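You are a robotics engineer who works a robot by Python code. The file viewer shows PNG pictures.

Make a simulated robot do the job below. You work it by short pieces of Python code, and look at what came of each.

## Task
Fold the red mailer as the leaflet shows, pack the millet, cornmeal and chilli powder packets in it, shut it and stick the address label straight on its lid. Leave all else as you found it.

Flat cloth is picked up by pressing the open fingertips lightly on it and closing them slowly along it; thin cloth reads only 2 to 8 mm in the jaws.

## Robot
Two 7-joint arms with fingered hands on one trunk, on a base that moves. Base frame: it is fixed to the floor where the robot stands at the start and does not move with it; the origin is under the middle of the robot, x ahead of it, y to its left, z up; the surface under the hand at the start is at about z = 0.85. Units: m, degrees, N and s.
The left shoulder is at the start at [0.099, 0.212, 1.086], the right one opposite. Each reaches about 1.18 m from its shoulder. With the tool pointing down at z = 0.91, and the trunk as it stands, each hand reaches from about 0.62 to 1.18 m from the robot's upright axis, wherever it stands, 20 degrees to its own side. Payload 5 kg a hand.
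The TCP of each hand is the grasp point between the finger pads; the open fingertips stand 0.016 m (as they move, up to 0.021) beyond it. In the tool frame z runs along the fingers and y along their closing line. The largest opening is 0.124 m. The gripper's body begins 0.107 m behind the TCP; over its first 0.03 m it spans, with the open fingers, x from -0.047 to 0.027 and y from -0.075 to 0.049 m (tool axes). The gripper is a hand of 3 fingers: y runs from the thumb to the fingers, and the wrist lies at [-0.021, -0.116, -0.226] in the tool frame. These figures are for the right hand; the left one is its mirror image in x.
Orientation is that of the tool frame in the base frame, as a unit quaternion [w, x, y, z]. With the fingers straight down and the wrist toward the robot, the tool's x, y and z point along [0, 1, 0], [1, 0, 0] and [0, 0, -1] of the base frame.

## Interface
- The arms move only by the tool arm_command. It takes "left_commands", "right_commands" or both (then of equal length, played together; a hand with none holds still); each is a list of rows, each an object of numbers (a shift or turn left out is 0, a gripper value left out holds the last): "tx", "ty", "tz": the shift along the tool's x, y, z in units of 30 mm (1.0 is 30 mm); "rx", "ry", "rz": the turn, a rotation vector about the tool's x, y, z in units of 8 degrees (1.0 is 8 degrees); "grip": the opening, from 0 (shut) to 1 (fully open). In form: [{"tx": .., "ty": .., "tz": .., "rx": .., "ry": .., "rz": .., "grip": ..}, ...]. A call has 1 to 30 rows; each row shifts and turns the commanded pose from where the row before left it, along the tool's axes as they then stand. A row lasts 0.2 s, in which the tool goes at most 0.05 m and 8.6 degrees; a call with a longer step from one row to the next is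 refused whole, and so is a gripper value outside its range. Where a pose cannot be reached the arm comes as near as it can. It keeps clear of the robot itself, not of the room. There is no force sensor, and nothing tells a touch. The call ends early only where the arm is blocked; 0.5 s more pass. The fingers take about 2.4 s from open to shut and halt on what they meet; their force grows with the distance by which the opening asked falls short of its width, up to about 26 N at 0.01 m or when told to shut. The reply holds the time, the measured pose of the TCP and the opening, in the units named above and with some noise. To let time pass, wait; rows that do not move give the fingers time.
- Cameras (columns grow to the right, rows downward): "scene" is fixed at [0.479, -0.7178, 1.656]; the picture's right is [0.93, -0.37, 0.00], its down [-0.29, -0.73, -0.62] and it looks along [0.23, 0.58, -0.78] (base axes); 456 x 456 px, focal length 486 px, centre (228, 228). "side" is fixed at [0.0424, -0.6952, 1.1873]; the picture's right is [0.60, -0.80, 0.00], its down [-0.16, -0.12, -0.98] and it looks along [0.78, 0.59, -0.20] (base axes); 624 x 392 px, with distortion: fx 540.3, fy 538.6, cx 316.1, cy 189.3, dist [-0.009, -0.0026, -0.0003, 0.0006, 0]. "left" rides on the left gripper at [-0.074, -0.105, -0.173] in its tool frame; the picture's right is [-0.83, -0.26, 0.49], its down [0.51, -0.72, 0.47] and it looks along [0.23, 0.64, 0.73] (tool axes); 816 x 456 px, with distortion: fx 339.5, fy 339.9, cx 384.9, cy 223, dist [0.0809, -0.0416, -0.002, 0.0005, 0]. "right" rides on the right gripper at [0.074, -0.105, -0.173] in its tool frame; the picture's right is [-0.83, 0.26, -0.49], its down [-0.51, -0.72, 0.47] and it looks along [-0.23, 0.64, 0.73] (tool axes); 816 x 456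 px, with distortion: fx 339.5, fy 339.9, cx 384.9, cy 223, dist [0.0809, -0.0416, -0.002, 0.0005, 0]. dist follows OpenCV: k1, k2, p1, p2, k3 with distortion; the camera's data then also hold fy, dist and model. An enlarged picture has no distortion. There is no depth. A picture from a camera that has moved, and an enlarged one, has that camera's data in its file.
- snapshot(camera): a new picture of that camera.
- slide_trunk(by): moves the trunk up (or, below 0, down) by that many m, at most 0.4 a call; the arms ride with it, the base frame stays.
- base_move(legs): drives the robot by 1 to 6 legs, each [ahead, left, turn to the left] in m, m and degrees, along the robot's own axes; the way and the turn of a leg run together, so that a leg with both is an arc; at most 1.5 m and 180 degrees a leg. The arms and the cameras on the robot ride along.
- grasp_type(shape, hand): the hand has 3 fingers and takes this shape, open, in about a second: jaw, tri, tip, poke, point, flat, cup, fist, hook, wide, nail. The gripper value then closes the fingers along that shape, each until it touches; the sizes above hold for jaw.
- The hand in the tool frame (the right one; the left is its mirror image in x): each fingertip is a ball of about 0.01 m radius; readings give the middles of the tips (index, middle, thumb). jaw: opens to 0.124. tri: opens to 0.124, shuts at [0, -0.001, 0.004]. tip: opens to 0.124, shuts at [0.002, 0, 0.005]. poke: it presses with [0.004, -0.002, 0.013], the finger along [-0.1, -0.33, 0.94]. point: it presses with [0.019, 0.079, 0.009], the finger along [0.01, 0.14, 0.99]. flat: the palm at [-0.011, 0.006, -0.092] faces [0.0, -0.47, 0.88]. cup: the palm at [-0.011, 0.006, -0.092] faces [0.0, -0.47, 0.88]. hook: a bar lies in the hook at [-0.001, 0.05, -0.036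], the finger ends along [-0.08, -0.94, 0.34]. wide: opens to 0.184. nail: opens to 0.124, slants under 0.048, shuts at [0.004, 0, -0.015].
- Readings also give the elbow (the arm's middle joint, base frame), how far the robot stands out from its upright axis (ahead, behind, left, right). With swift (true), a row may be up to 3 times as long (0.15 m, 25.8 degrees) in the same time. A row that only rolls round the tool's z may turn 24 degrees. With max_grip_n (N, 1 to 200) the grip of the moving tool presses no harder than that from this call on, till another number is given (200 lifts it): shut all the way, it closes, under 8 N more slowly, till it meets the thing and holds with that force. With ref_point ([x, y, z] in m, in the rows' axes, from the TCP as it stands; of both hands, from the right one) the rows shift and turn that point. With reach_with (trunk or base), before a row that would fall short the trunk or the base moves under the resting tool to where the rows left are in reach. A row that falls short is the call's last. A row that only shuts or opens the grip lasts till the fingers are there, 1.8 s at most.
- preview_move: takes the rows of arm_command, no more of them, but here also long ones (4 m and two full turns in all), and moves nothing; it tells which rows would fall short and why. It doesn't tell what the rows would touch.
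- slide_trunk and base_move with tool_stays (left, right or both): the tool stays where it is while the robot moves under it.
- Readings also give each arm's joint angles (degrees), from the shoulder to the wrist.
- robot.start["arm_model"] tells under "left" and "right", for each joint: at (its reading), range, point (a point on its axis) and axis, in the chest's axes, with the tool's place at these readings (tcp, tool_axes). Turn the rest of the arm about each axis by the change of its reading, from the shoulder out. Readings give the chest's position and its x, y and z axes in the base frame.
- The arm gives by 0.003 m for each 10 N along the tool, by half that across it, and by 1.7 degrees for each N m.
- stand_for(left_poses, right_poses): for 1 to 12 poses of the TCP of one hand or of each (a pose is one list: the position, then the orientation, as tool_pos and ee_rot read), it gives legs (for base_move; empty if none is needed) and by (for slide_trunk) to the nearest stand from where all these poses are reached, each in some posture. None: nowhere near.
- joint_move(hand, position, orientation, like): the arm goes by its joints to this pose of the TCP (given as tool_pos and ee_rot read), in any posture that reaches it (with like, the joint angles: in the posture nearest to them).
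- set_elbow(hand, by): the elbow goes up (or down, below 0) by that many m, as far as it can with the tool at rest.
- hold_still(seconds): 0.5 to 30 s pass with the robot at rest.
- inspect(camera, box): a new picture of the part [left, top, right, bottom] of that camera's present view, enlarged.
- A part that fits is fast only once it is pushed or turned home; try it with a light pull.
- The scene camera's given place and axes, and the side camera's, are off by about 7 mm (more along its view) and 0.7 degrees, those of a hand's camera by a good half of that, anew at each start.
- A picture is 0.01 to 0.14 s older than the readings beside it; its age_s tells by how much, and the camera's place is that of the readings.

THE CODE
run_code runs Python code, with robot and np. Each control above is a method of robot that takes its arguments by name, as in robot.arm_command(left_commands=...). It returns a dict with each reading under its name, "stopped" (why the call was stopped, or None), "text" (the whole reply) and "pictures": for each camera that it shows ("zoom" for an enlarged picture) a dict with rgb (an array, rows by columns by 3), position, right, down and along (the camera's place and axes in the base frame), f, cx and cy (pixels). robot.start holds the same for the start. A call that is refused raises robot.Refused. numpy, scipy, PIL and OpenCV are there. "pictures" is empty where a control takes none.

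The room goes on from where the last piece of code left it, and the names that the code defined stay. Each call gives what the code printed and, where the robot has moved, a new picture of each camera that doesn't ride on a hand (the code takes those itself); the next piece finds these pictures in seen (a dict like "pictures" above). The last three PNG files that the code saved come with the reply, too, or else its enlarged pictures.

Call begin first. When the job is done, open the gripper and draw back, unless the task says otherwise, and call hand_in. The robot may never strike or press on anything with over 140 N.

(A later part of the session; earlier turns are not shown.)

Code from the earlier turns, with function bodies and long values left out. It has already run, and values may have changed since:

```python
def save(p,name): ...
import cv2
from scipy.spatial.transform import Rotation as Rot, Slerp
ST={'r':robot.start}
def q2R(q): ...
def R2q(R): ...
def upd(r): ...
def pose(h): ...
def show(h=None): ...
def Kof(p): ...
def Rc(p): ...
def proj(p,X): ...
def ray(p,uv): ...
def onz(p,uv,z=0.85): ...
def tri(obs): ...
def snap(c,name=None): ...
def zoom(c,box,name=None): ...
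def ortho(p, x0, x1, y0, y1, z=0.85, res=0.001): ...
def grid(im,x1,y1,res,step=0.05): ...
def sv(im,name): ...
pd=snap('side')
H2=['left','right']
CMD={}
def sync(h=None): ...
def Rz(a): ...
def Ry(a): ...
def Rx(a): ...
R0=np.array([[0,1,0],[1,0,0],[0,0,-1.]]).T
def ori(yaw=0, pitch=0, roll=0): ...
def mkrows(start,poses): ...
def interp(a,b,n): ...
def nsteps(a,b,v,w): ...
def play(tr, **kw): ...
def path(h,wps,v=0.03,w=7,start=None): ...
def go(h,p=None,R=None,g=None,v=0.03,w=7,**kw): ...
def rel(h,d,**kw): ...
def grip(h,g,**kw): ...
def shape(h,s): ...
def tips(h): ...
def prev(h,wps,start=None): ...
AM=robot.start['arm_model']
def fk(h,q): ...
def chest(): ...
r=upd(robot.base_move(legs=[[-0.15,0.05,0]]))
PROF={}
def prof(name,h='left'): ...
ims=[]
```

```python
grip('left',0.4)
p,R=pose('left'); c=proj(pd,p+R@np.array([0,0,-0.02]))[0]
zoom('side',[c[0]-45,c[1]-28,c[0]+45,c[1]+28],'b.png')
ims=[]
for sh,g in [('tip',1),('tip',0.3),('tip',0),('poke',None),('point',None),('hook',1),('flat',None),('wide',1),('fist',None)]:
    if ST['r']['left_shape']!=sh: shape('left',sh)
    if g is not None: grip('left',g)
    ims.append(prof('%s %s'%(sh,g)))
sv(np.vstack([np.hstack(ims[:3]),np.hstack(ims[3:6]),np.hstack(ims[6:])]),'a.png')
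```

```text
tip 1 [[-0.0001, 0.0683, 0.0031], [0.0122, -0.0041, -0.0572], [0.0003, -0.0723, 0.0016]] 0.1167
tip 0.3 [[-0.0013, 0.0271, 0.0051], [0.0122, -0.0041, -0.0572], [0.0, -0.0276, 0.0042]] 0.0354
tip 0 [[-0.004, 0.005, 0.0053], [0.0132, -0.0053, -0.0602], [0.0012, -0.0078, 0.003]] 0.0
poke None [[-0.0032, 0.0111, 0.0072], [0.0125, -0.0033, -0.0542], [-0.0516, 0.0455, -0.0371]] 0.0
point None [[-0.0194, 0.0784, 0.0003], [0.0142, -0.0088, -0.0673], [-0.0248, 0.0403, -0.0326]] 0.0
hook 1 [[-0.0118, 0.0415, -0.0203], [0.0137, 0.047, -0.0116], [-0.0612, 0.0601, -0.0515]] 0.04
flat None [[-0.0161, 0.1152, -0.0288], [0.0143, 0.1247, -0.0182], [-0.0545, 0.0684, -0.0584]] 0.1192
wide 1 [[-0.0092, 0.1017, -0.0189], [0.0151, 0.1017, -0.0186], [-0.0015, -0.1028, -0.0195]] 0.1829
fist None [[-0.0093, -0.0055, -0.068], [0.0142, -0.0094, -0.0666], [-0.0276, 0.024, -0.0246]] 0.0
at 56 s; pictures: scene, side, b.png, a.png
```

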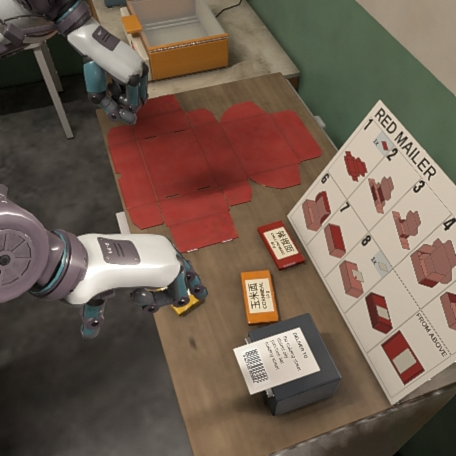

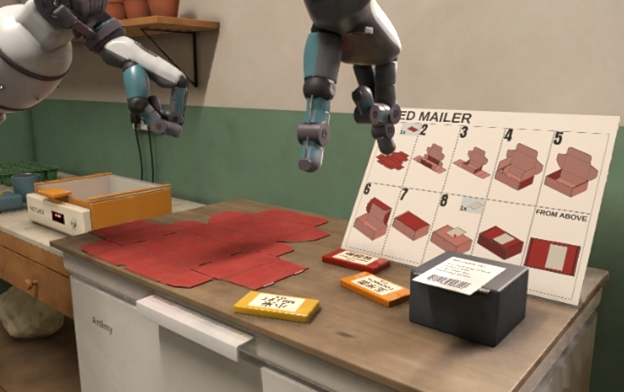

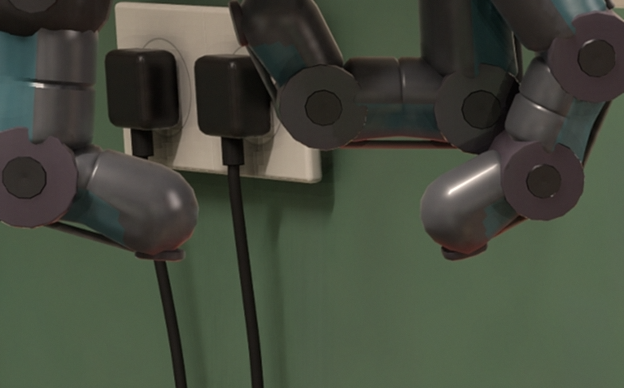

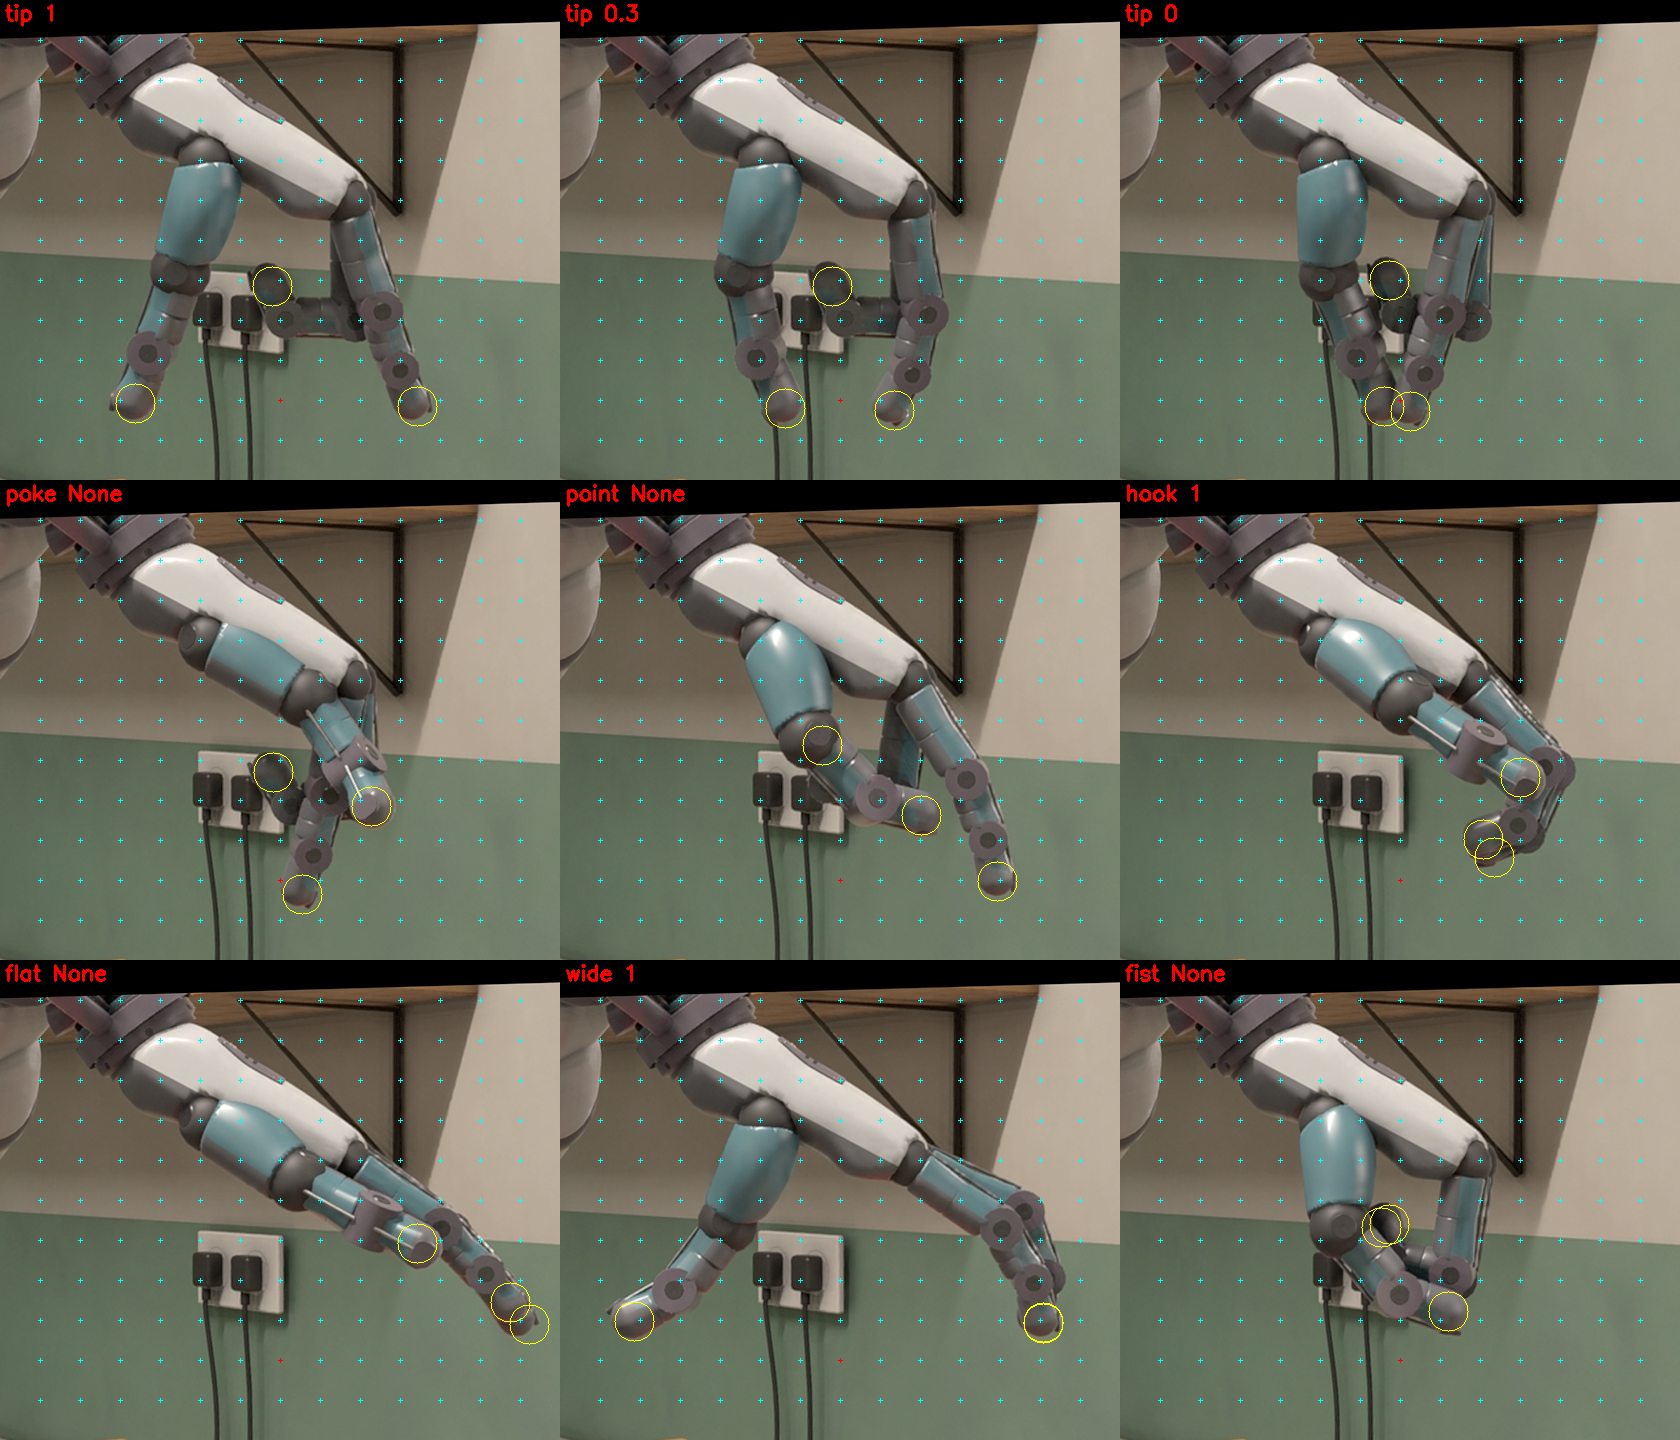

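```python
shape('left','poke'); shape('right','fist')
go('left',[0.55,0.36,1.10],ori(-20))
VR=[]
for p,R in [([0.60,-0.15,1.12],ori(10,-10)),([0.62,-0.08,1.08],ori(45,-15)),([0.66,-0.02,1.05],ori(0,-25)),([0.56,-0.05,0.98],ori(20,10))]:
    t=prev('right',[(np.array(p),R)])
    print(t[:300])
    if t.startswith('every'):
        go('right',p,R); robot.hold_still(seconds=0.5); VR.append(snap('right')); show('right')
ims=[np.asarray(v['rgb']) for v in VR]
while len(ims)<4: ims.append(ims[0]*0)
sv(np.vstack([np.hstack(ims[:2]),np.hstack(ims[2:])]).astype(np.uint8),'a.png')
```

```text
every row is in reach
right fingertips at the last pose, as now bent (base frame): [[0.604, -0.141, 1.19], [0.605, -0.163, 1.19], [0.618, -0.119, 1.14]]
  dev right [-3.   1.5  0.6] mm 0.3 deg
right p [ 0.597  -0.1485  1.1206] y [ 0.97  0.17 -0.17] z [-0.17 -0.02 -0.98] open 0.0 fist J [0.1, 138.0, 49.6, 100.5, -69.1, 63.2, -142.8] elb [0.1825, -0.4635, 1.3778]
t 66.5 base [-0.1535, 0.054, -0.3] trunk [-0.275, 0.289]
every row is in reach
right fingertips at the last pose, as now bent (base frame): [[0.622, -0.065, 1.149], [0.636, -0.083, 1.15], [0.618, -0.042, 1.098]]
  dev right [0.  0.  2.9] mm 0.2 deg
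right p [ 0.62   -0.08    1.0829] y [ 0.68  0.68 -0.26] z [-0.18 -0.18 -0.97] open 0.0 fist J [-37.9, 139.2, 96.2, 91.1, -79.9, 84.4, -172.7] elb [0.3132, -0.4476, 1.2]
t 69.2 base [-0.1535, 0.054, -0.3] trunk [-0.275, 0.289]
right hand would fall short: row 1 (row 1: joint 2 at its end (1 is at the shoulder); short by 0.026 m and 15.0 degrees; another posture of the arm reaches the last pose; with reach_with the robot looks for a place from which the rows are in reach)
right fingertips at the last pose, as now bent (bas
every row is in reach
right fingertips at the last pose, as now bent (base frame): [[0.54, -0.048, 1.048], [0.545, -0.069, 1.047], [0.565, -0.018, 1.007]]
  dev right [ 3.1  2.5 -0.2] mm 0.2 deg
right p [ 0.5631 -0.0475  0.9798] y [0.92 0.34 0.17] z [ 0.16  0.06 -0.98] open 0.0 fist J [-43.6, 126.1, 91.9, 125.1, -117.9, 66.6, -121.8] elb [0.2513, -0.5248, 1.1409]
t 71.4 base [-0.1533, 0.054, -0.3] trunk [-0.275, 0.289]
at 72 s; pictures: scene, side, a.png
```

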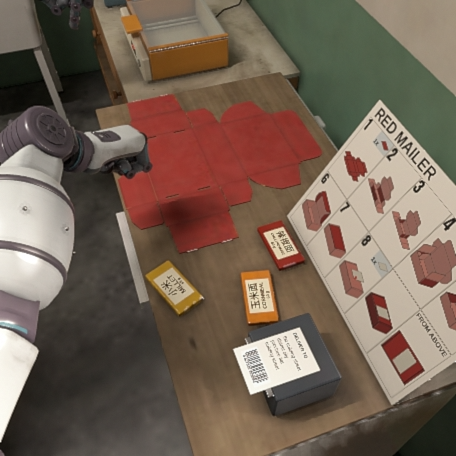

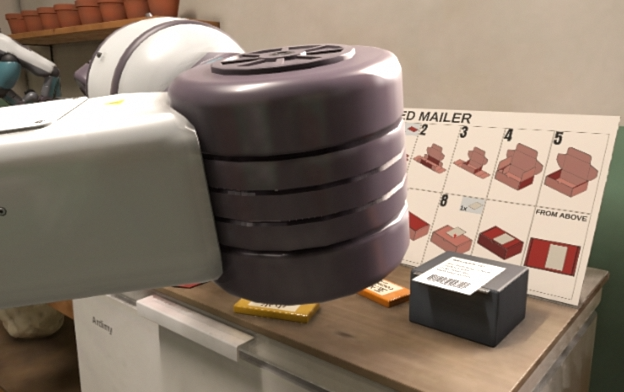

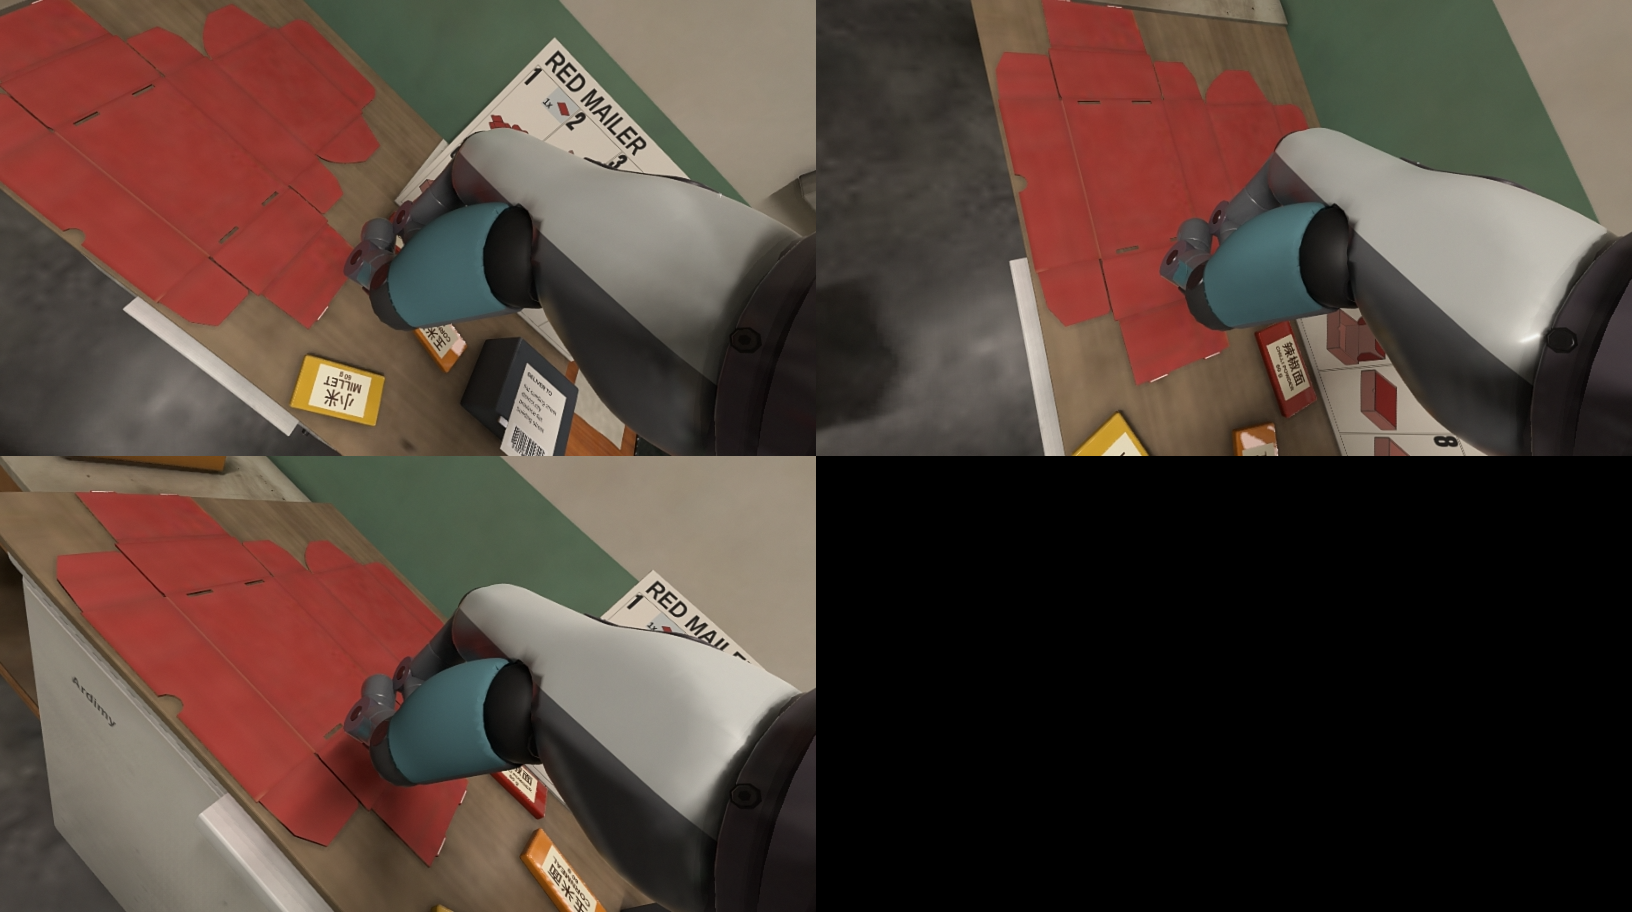

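```python
upd(robot.hold_still(seconds=0.5)); show(); print(CMD['right'][0],CMD['left'][0])
for v,n in zip(VR,['a.png','b.png','c.png']):
    sv(grid(ortho(v,0.5,1.08,-0.22,0.40,0.852,0.0006),1.08,0.40,0.0006),n)
```

```text
left p [0.5505 0.3579 1.0988] y [ 0.94 -0.35  0.  ] z [ 0.  0. -1.] open 0.0 poke J [114.0, 61.1, -42.0, 111.5, 81.0, -93.7, 24.4] elb [0.1995, 0.6677, 1.0584]
right p [ 0.5596 -0.0485  0.9796] y [0.92 0.34 0.17] z [ 0.16  0.06 -0.98] open 0.0 fist J [-43.7, 126.1, 91.8, 125.1, -118.0, 66.5, -121.8] elb [0.2513, -0.5248, 1.1409]
t 72.4 base [-0.1534, 0.054, -0.3] trunk [-0.275, 0.289]
[ 0.56 -0.05  0.98] [0.55 0.36 1.1 ]
at 72 s; pictures: scene, side, a.png, b.png, c.png
```

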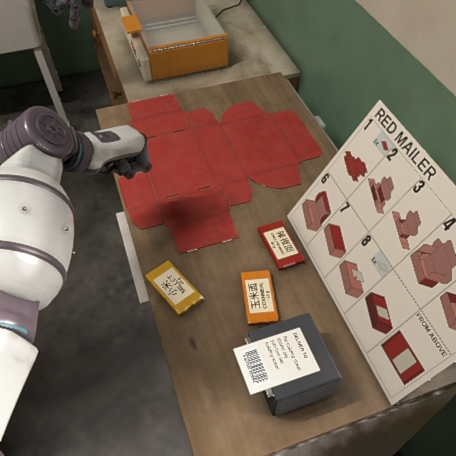

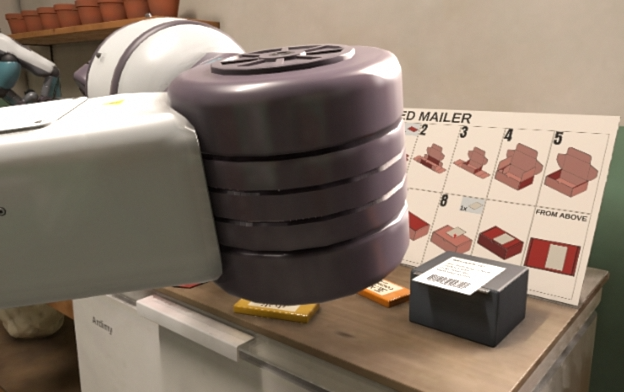

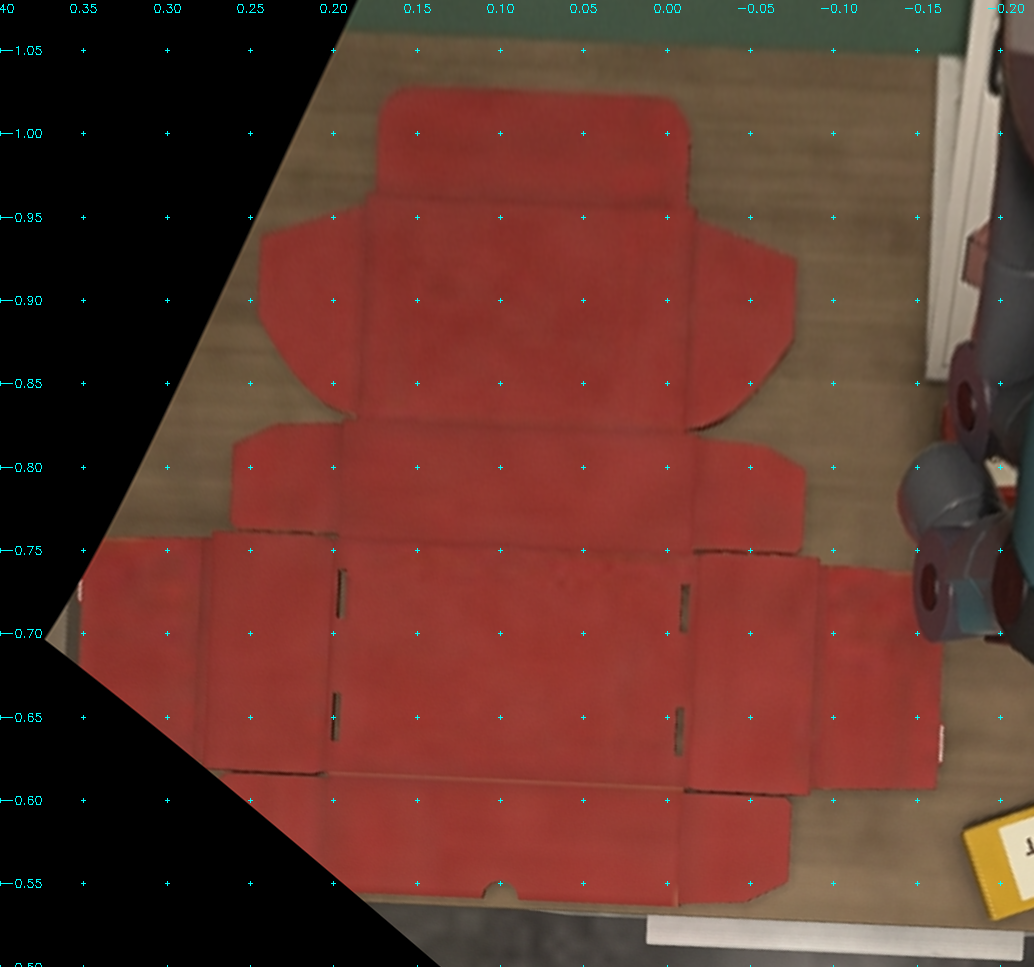

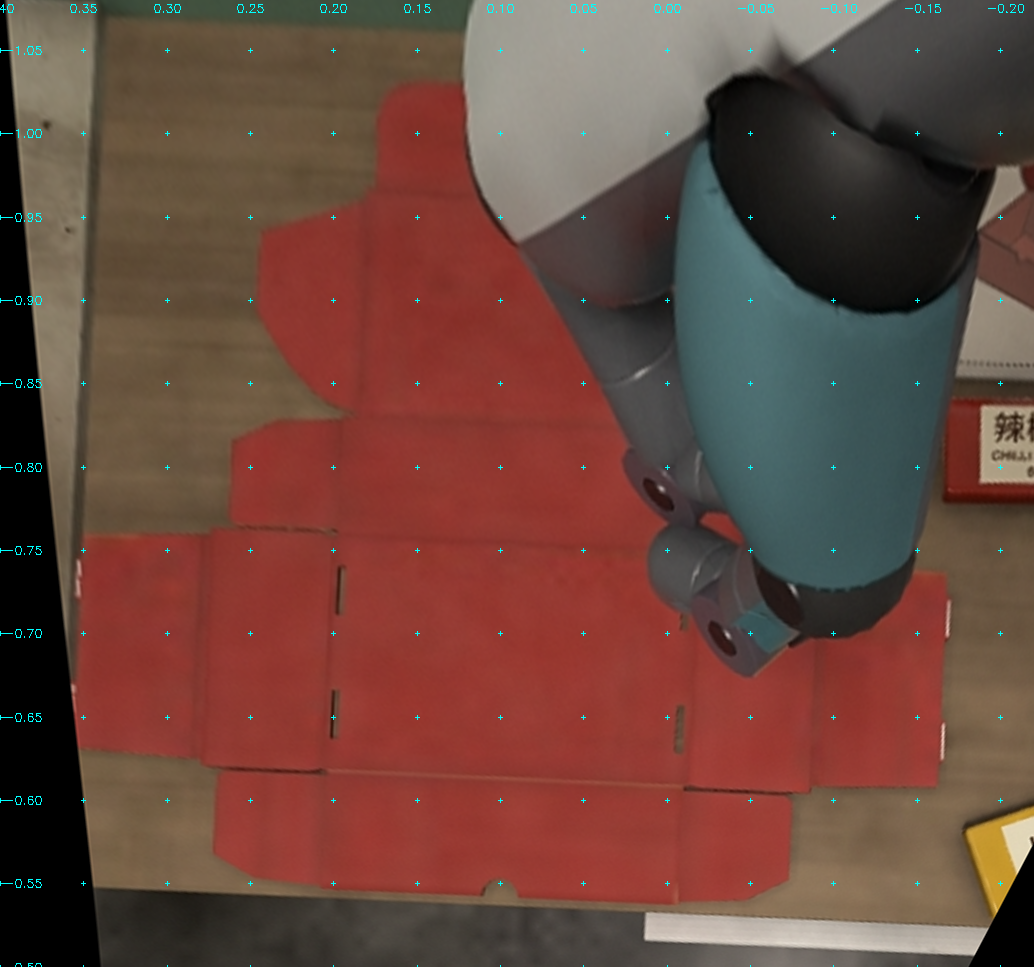

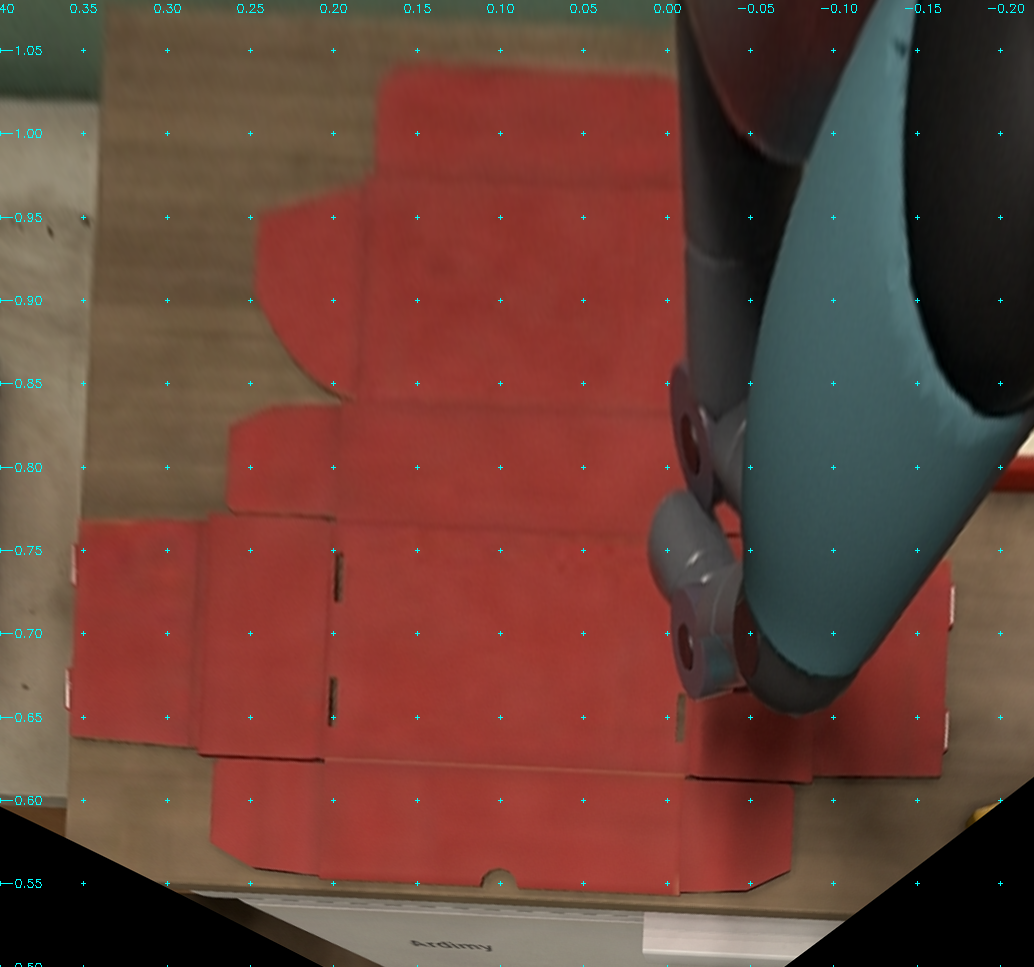

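```python
import time
def _rot(a,t):
    K=np.array([[0,-a[2],a[1]],[a[2],0,-a[0]],[-a[1],a[0],0]]); return np.eye(3)+np.sin(t)*K+(1-np.cos(t))*K@K
AMn={h:dict(ax=[np.array(a)/np.linalg.norm(a) for a in AM[h]['axis']],pt=[np.array(a) for a in AM[h]['point']],at=np.array(AM[h]['at']),rg=np.array(AM[h]['range']),tcp=np.array(AM[h]['tcp']),R=np.array(AM[h]['tool_axes']).T) for h in H2}
def fk(h,q):
    m=AMn[h];R=np.eye(3);t=np.zeros(3);pts=[];axs=[]
    for i in range(7):
        a=m['ax'][i];c=m['pt'][i];pts.append(R@c+t);axs.append(R@a)
        Ri=_rot(a,np.radians(q[i]-m['at'][i]));t=t+R@(c-Ri@c);R=R@Ri
    return R@m['tcp']+t,R@m['R'],np.array(pts),np.array(axs)
def ik(h,p,R,q0,cC=None,it=60,marg=3):
    c,C=cC or chest(); pc=C.T@(np.array(p)-c); Rt=C.T@R; q=np.array(q0,float); rg=AMn[h]['rg']
    for k in range(it):
        p1,R1,pts,axs=fk(h,q); e=np.r_[pc-p1,0.3*cv2.Rodrigues(Rt@R1.T)[0].ravel()]
        if np.linalg.norm(e)<5e-4: return q,True
        J=np.vstack([np.cross(axs,p1-pts).T,0.3*axs.T])
        dq=J.T@np.linalg.solve(J@J.T+1e-3*np.eye(6),e)
        lock=((q<=rg[:,0]+marg+1e-6)&(dq<0))|((q>=rg[:,1]-marg-1e-6)&(dq>0))
        if lock.any():
            J[:,lock]=0; dq=J.T@np.linalg.solve(J@J.T+1e-3*np.eye(6),e)
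        s=np.abs(dq).max(); 
        if s>0.4: dq*=0.4/s
        q=np.clip(q+np.degrees(dq),rg[:,0]+marg,rg[:,1]-marg)
    return q,False
rng=np.random.default_rng(0)
def iks(h,p,R,n=30,cC=None):
    rg=AMn[h]['rg']; out=[]
    c,C=cC or chest()
    for i in range(n):
        q,ok=ik(h,p,R,rng.uniform(rg[:,0],rg[:,1]),cC)
        if ok:
            pts=c+fk(h,q)[2]@C.T
            out.append((float(np.min(np.minimum(q-rg[:,0],rg[:,1]-q))),q.round(0),pts[3].round(2),pts[5].round(2)))
    out.sort(key=lambda a:-a[0]); return out
t0=time.time()
c,C=chest()
for dx in [0,-0.15]:
  for yaw in [0,45,90]:
    print('dx',dx,'yaw',yaw)
    for s in iks('right',[0.68,0.03,0.88],ori(yaw),20,(c+np.array([dx,0.04,0]),C))[:5]: print('   ',s)
print(time.time()-t0)
```

```text
dx 0 yaw 0
    (26.526748022983952, array([ 111.,   34.,  -68.,  103., -133.,   88., -120.]), array([ 0.35, -0.36,  0.99]), array([0.56, 0.01, 1.11]))
    (24.72171617628608, array([ 109.,   33.,  -64.,  103., -135.,   90., -121.]), array([ 0.35, -0.36,  0.97]), array([0.56, 0.01, 1.11]))
    (18.59472754074244, array([100.,  28., -52., 103.,  38., -96.,  52.]), array([ 0.35, -0.33,  0.91]), array([0.56, 0.01, 1.11]))
    (14.14991518990007, array([  94.,   24.,  -43.,  103., -148.,  101., -134.]), array([ 0.34, -0.29,  0.87]), array([0.56, 0.01, 1.11]))
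    (9.1585760904497, array([  87.,   15.,  -32.,  103.,   21., -106.,   35.]), array([ 0.33, -0.23,  0.82]), array([0.56, 0.01, 1.11]))
dx 0 yaw 45
    (17.64789247200929, array([ 152.,   35., -125.,   96.,  104.,  -33.,   10.]), array([ 0.32, -0.37,  1.25]), array([ 0.61, -0.07,  1.11]))
    (7.491461087843163, array([-46., 140.,  81.,  96.,  88., -49.,  13.]), array([ 0.33, -0.41,  1.13]), array([ 0.61, -0.07,  1.11]))
    (4.2084172738557015, array([-62., 140., 104.,  96.,  78., -63.,  11.]), array([ 0.33, -0.4 ,  1.04]), array([ 0.61, -0.07,  1.11]))
    (3.0, array([ 118.,   40.,  -76.,   96., -102.,   63., -169.]), array([ 0.33, -0.4 ,  1.04]), array([ 0.61, -0.07,  1.11]))
    (3.0, array([  82.,   -8.,    1.,   96., -161.,  112.,  150.]), array([ 0.31, -0.06,  0.78]), array([ 0.61, -0.07,  1.11]))
dx 0 yaw 90
    (44.2702837118983, array([122.,  34., -81.,  79., 113., -71., -49.]), array([ 0.36, -0.36,  1.06]), array([ 0.7 , -0.09,  1.11]))
    (39.338925551503564, array([131.,  35., -95.,  79., 123., -64., -53.]), array([ 0.36, -0.37,  1.11]), array([ 0.7 , -0.09,  1.11]))
    (33.18855105138883, array([110.,  31., -60.,  79., -81.,  82., 134.]), array([ 0.36, -0.34,  0.98]), array([ 0.7 , -0.09,  1.11]))
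    (31.64026296493043, array([109.,  30., -58.,  79., -83.,  83., 134.]), array([ 0.36, -0.34,  0.98]), array([ 0.7 , -0.09,  1.11]))
    (8.214417421344947, array([  93.,   13.,  -23.,   79.,   69., -107.,  -49.]), array([ 0.36, -0.22,  0.86]), array([ 0.7 , -0.09,  1.11]))
dx -0.15 yaw 0
    (43.48804037355464, array([ 125.,   25.,  -86.,   74., -121.,   69., -127.]), array([ 0.24, -0.3 ,  1.08]), array([0.56, 0.01, 1.11]))
    (35.43212235570587, array([ 135.,   25., -102.,   74.,   69.,  -61.,   57.]), array([ 0.24, -0.29,  1.14]), array([0.56, 0.01, 1.11]))
    (30.220967519887466, array([106.,  18., -51.,  74.,  36., -85.,  38.]), array([ 0.24, -0.25,  0.95]), array([0.56, 0.01, 1.11]))
    (25.044884540211854, array([ 145.,   21., -120.,   74.,   81.,  -50.,   60.]), array([ 0.23, -0.27,  1.22]), array([0.56, 0.01, 1.11]))
    (22.32811760354548, array([ 95.,   4., -23.,  74.,  12., -93.,  21.]), array([ 0.22, -0.14,  0.87]), array([0.56, 0.01, 1.11]))
dx -0.15 yaw 45
    (44.76047513434163, array([112.,  23., -58.,  64.,  73., -70., -11.]), array([ 0.24, -0.28,  0.99]), array([ 0.61, -0.07,  1.11]))
    (44.5283073381019, array([125.,  27., -86.,  64.,  93., -57.,  -9.]), array([ 0.24, -0.31,  1.08]), array([ 0.61, -0.07,  1.11]))
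    (37.883049004271896, array([106.,  18., -45.,  64.,  62., -77., -14.]), array([ 0.24, -0.25,  0.95]), array([ 0.61, -0.07,  1.11]))
    (15.566391460987283, array([ 97.,  -7.,   5.,  64.,  16., -96., -37.]), array([ 0.23, -0.06,  0.89]), array([ 0.61, -0.07,  1.11]))
    (5.457055237391472, array([ 151.,   16., -142.,   64.,  -25.,   33.,  148.]), array([ 0.23, -0.23,  1.26]), array([ 0.61, -0.07,  1.11]))
dx -0.15 yaw 90
    (29.088427868505907, array([123.,  12., -72.,  31., 109., -84., -72.]), array([ 0.27, -0.19,  1.07]), array([ 0.7 , -0.09,  1.11]))
    (23.843280944607557, array([117.,   9., -47.,  31.,  85., -91., -71.]), array([ 0.27, -0.17,  1.04]), array([ 0.7 , -0.09,  1.11]))
    (20.13322663075988, array([115.,   6., -33.,  31.,  71., -95., -72.]), array([ 0.27, -0.15,  1.02]), array([ 0.7 , -0.09,  1.11]))
    (9.17134368947805, array([ 116.,  -12.,   39.,   31.,   -4., -106.,  -88.]), array([ 0.27, -0.05,  1.03]), array([ 0.7 , -0.09,  1.11]))
    (8.779817593925184, array([137., -14., 128.,  31.,  90.,  90.,  76.]), array([ 0.26, -0.03,  1.15]), array([ 0.7 , -0.09,  1.11]))
4.527095556259155
at 72 s; pictures: none, as the robot has not moved
```

```python
sync()
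go('right',[0.52,-0.25,1.15],ori(20,10)); 
upd(robot.base_move(legs=[[-0.06,0.035,0]])); sync(); show()
s=iks('right',[0.50,-0.22,1.15],ori(20,10),30)
for a in s[:8]: print(a)
q,ok=ik('right',[0.50,-0.22,1.15],ori(20,10),[120,45,-60,105,75,-80,20]); print(q,ok)
try:
    r=upd(robot.joint_move(hand='right',position=[0.50,-0.22,1.15],orientation=R2q(ori(20,10)),like=[float(a) for a in q])); print(r['text'][:300])
except robot.Refused as e: print('refused',e)
sync(); show()
```

```text
left p [0.4917 0.3924 1.099 ] y [ 0.94 -0.35 -0.  ] z [-0.  0. -1.] open 0.0 poke J [114.4, 61.1, -42.2, 111.5, 81.1, -93.6, 24.4] elb [0.1404, 0.7026, 1.0552]
right p [ 0.4595 -0.2149  1.1501] y [0.93 0.33 0.18] z [ 0.17  0.06 -0.98] open 0.0 fist J [-30.3, 107.2, 99.6, 118.1, -90.5, 72.9, -150.5] elb [0.0451, -0.5733, 1.1549]
t 76.4 base [-0.2117, 0.0849, -0.3] trunk [-0.272, 0.292]
(31.274714300658303, array([-10., 111.,  73., 113.,  94., -63.,  26.]), array([ 0.04, -0.56,  1.21]), array([ 0.36, -0.29,  1.35]))
(31.248631284542185, array([ -7., 111.,  69., 113.,  95., -62.,  26.]), array([ 0.04, -0.56,  1.22]), array([ 0.36, -0.29,  1.35]))
(31.246518471915465, array([124.,  66., -51., 113.,  83., -82.,  26.]), array([ 0.11, -0.55,  1.1 ]), array([ 0.36, -0.29,  1.35]))
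(26.664577620401104, array([ 20., 120.,  34., 113., 106., -47.,  23.]), array([-0.01, -0.53,  1.32]), array([ 0.36, -0.29,  1.35]))
(18.57477853686001, array([ -30.,  110.,   97.,  113.,  -91.,   71., -153.]), array([ 0.07, -0.56,  1.17]), array([ 0.36, -0.29,  1.35]))
(18.574109353177448, array([ -29.,  110.,   96.,  113.,  -91.,   71., -153.]), array([ 0.07, -0.56,  1.17]), array([ 0.36, -0.29,  1.35]))
(16.650779275515646, array([  13.,  116.,   44.,  113.,  -79.,   52., -155.]), array([ 0.01, -0.55,  1.29]), array([ 0.36, -0.29,  1.35]))
(10.491532587133179, array([  27.,  128.,   22.,  113.,  -66.,   38., -162.]), array([-0.03, -0.5 ,  1.38]), array([ 0.36, -0.29,  1.35]))
[123.0467  65.337  -49.6816 112.7554  82.2732 -82.7751  25.6401] True
time: 88.1
left_tool_pos: [0.4902, 0.3947, 1.0997]
left_ee_rot: [0.0, 0.82, 0.572, 0.001]
left_opening: 0.0
left_shape: poke
left_fingertips: [[-0.0044, 0.0022, 0.0045], [0.0126, -0.0041, -0.0561], [-0.0076, -0.004, -0.0501]]
left_joint angles: [113.9, 61.0, -41.9, 111.5, 80.9, -93.7, 24.4]
left_elb
left p [0.4902 0.3947 1.0997] y [ 0.94 -0.35  0.  ] z [ 0.  0. -1.] open 0.0 poke J [113.9, 61.0, -41.9, 111.5, 80.9, -93.7, 24.4] elb [0.142, 0.7022, 1.0553]
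right p [ 0.4997 -0.2189  1.15  ] y [0.92 0.34 0.17] z [ 0.16  0.06 -0.99] open 0.0 fist J [160.4, 69.9, -95.9, 112.6, 91.5, -66.8, 26.2] elb [0.0515, -0.5641, 1.1944]
t 88.1 base [-0.2119, 0.0849, -0.3] trunk [-0.272, 0.292]
at 88 s; pictures: scene, side
```

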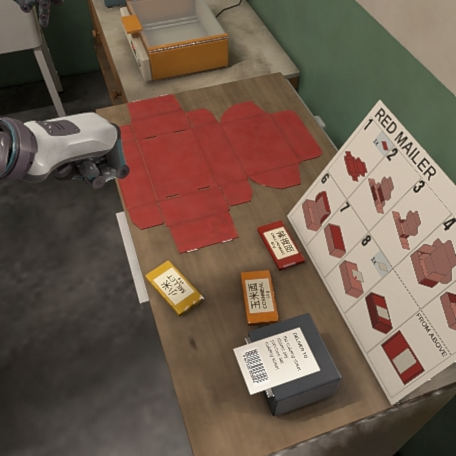

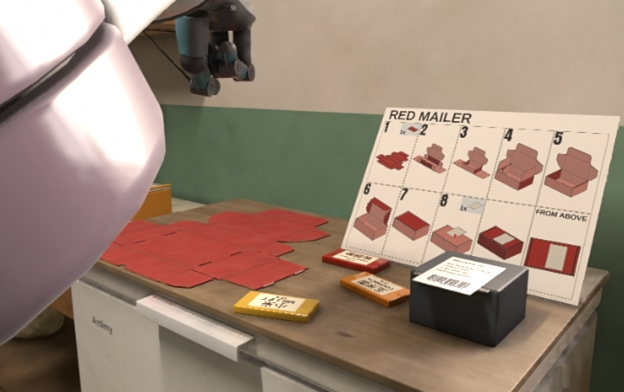

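```python
def settle(t=0.5,s=False):
    upd(robot.hold_still(seconds=t))
    if s: sync()
upd(robot.set_elbow(hand='right',by=-0.1)); settle(0.8,True); show('right')
VL=[]
def tryview(h,p,R,L):
    t=prev(h,[(np.array(p),R)])
    if not t.startswith('every'): print(t[:200]); return
    go(h,p,R); settle(0.8); L.append(snap(h)); print(h,((pose(h)[0]-CMD[h][0])*1000).round(1),ST['r'][h+'_joint angles'])
for p,R in [([0.62,-0.15,1.10],ori(10,-10)),([0.72,-0.10,1.0],ori(70,0)),([0.62,-0.05,0.95],ori(30,0)),([0.62,0.08,1.0],ori(-25,-5))]:
    tryview('right',p,R,VR)
go('right',[0.55,-0.25,1.10],ori(20,10))
for p,R in [([0.62,0.30,1.10],ori(-10,-10)),([0.70,0.28,1.0],ori(-70,0)),([0.62,0.22,0.95],ori(-30,0)),([0.62,0.12,1.0],ori(20,-5))]:
    tryview('left',p,R,VL)
go('left',[0.55,0.38,1.10],ori(-20,10))
def tile(L,n=2):
    ims=[np.asarray(v['rgb'] if isinstance(v,dict) else v) for v in L]
    while len(ims)%n: ims.append(ims[0]*0)
    return np.vstack([np.hstack(ims[i:i+n]) for i in range(0,len(ims),n)]).astype(np.uint8)
sv(tile(VR[3:]),'a.png'); sv(tile(VL),'b.png')
```

```text
right p [ 0.4998 -0.219   1.15  ] y [0.92 0.34 0.17] z [ 0.16  0.06 -0.98] open 0.0 fist J [126.0, 66.0, -53.1, 112.4, 83.3, -81.6, 25.4] elb [0.1081, -0.5548, 1.1009]
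t 91.2 base [-0.2119, 0.085, -0.3] trunk [-0.272, 0.292]
right [ 1.8 -1.2 -1.4] [129.2, 43.1, -62.5, 87.3, 75.8, -96.9, 30.4]
right [ 0.9 -2.2 -1.1] [120.5, 31.2, -56.5, 60.4, 95.3, -86.3, -41.8]
right [-1.  -1.3  0.9] [114.7, 43.9, -62.6, 99.5, 70.9, -75.7, 21.9]
right [ 1.4 -1.6  0.1] [126.7, 22.5, -72.1, 91.5, 57.1, -107.3, 83.7]
  dev right [ 0.7 -2.9 -0.5] mm 0.6 deg
left [ 0.  -0.3  0.1] [123.6, 38.9, -52.8, 87.8, 69.8, -102.9, 30.2]
left [ 1.6 -1.7 -0.6] [115.2, 31.5, -46.8, 65.5, 89.3, -91.0, -39.3]
left [ 1.1 -0.9 -0.6] [107.8, 40.6, -52.2, 99.5, 66.1, -81.9, 19.6]
left [-1.7 -1.   0.4] [121.8, 25.0, -65.2, 93.9, 53.7, -108.3, 75.7]
  dev left [ 1.7 -0.2  2.1] mm 0.3 deg
at 123 s; pictures: scene, side, a.png, b.png
```

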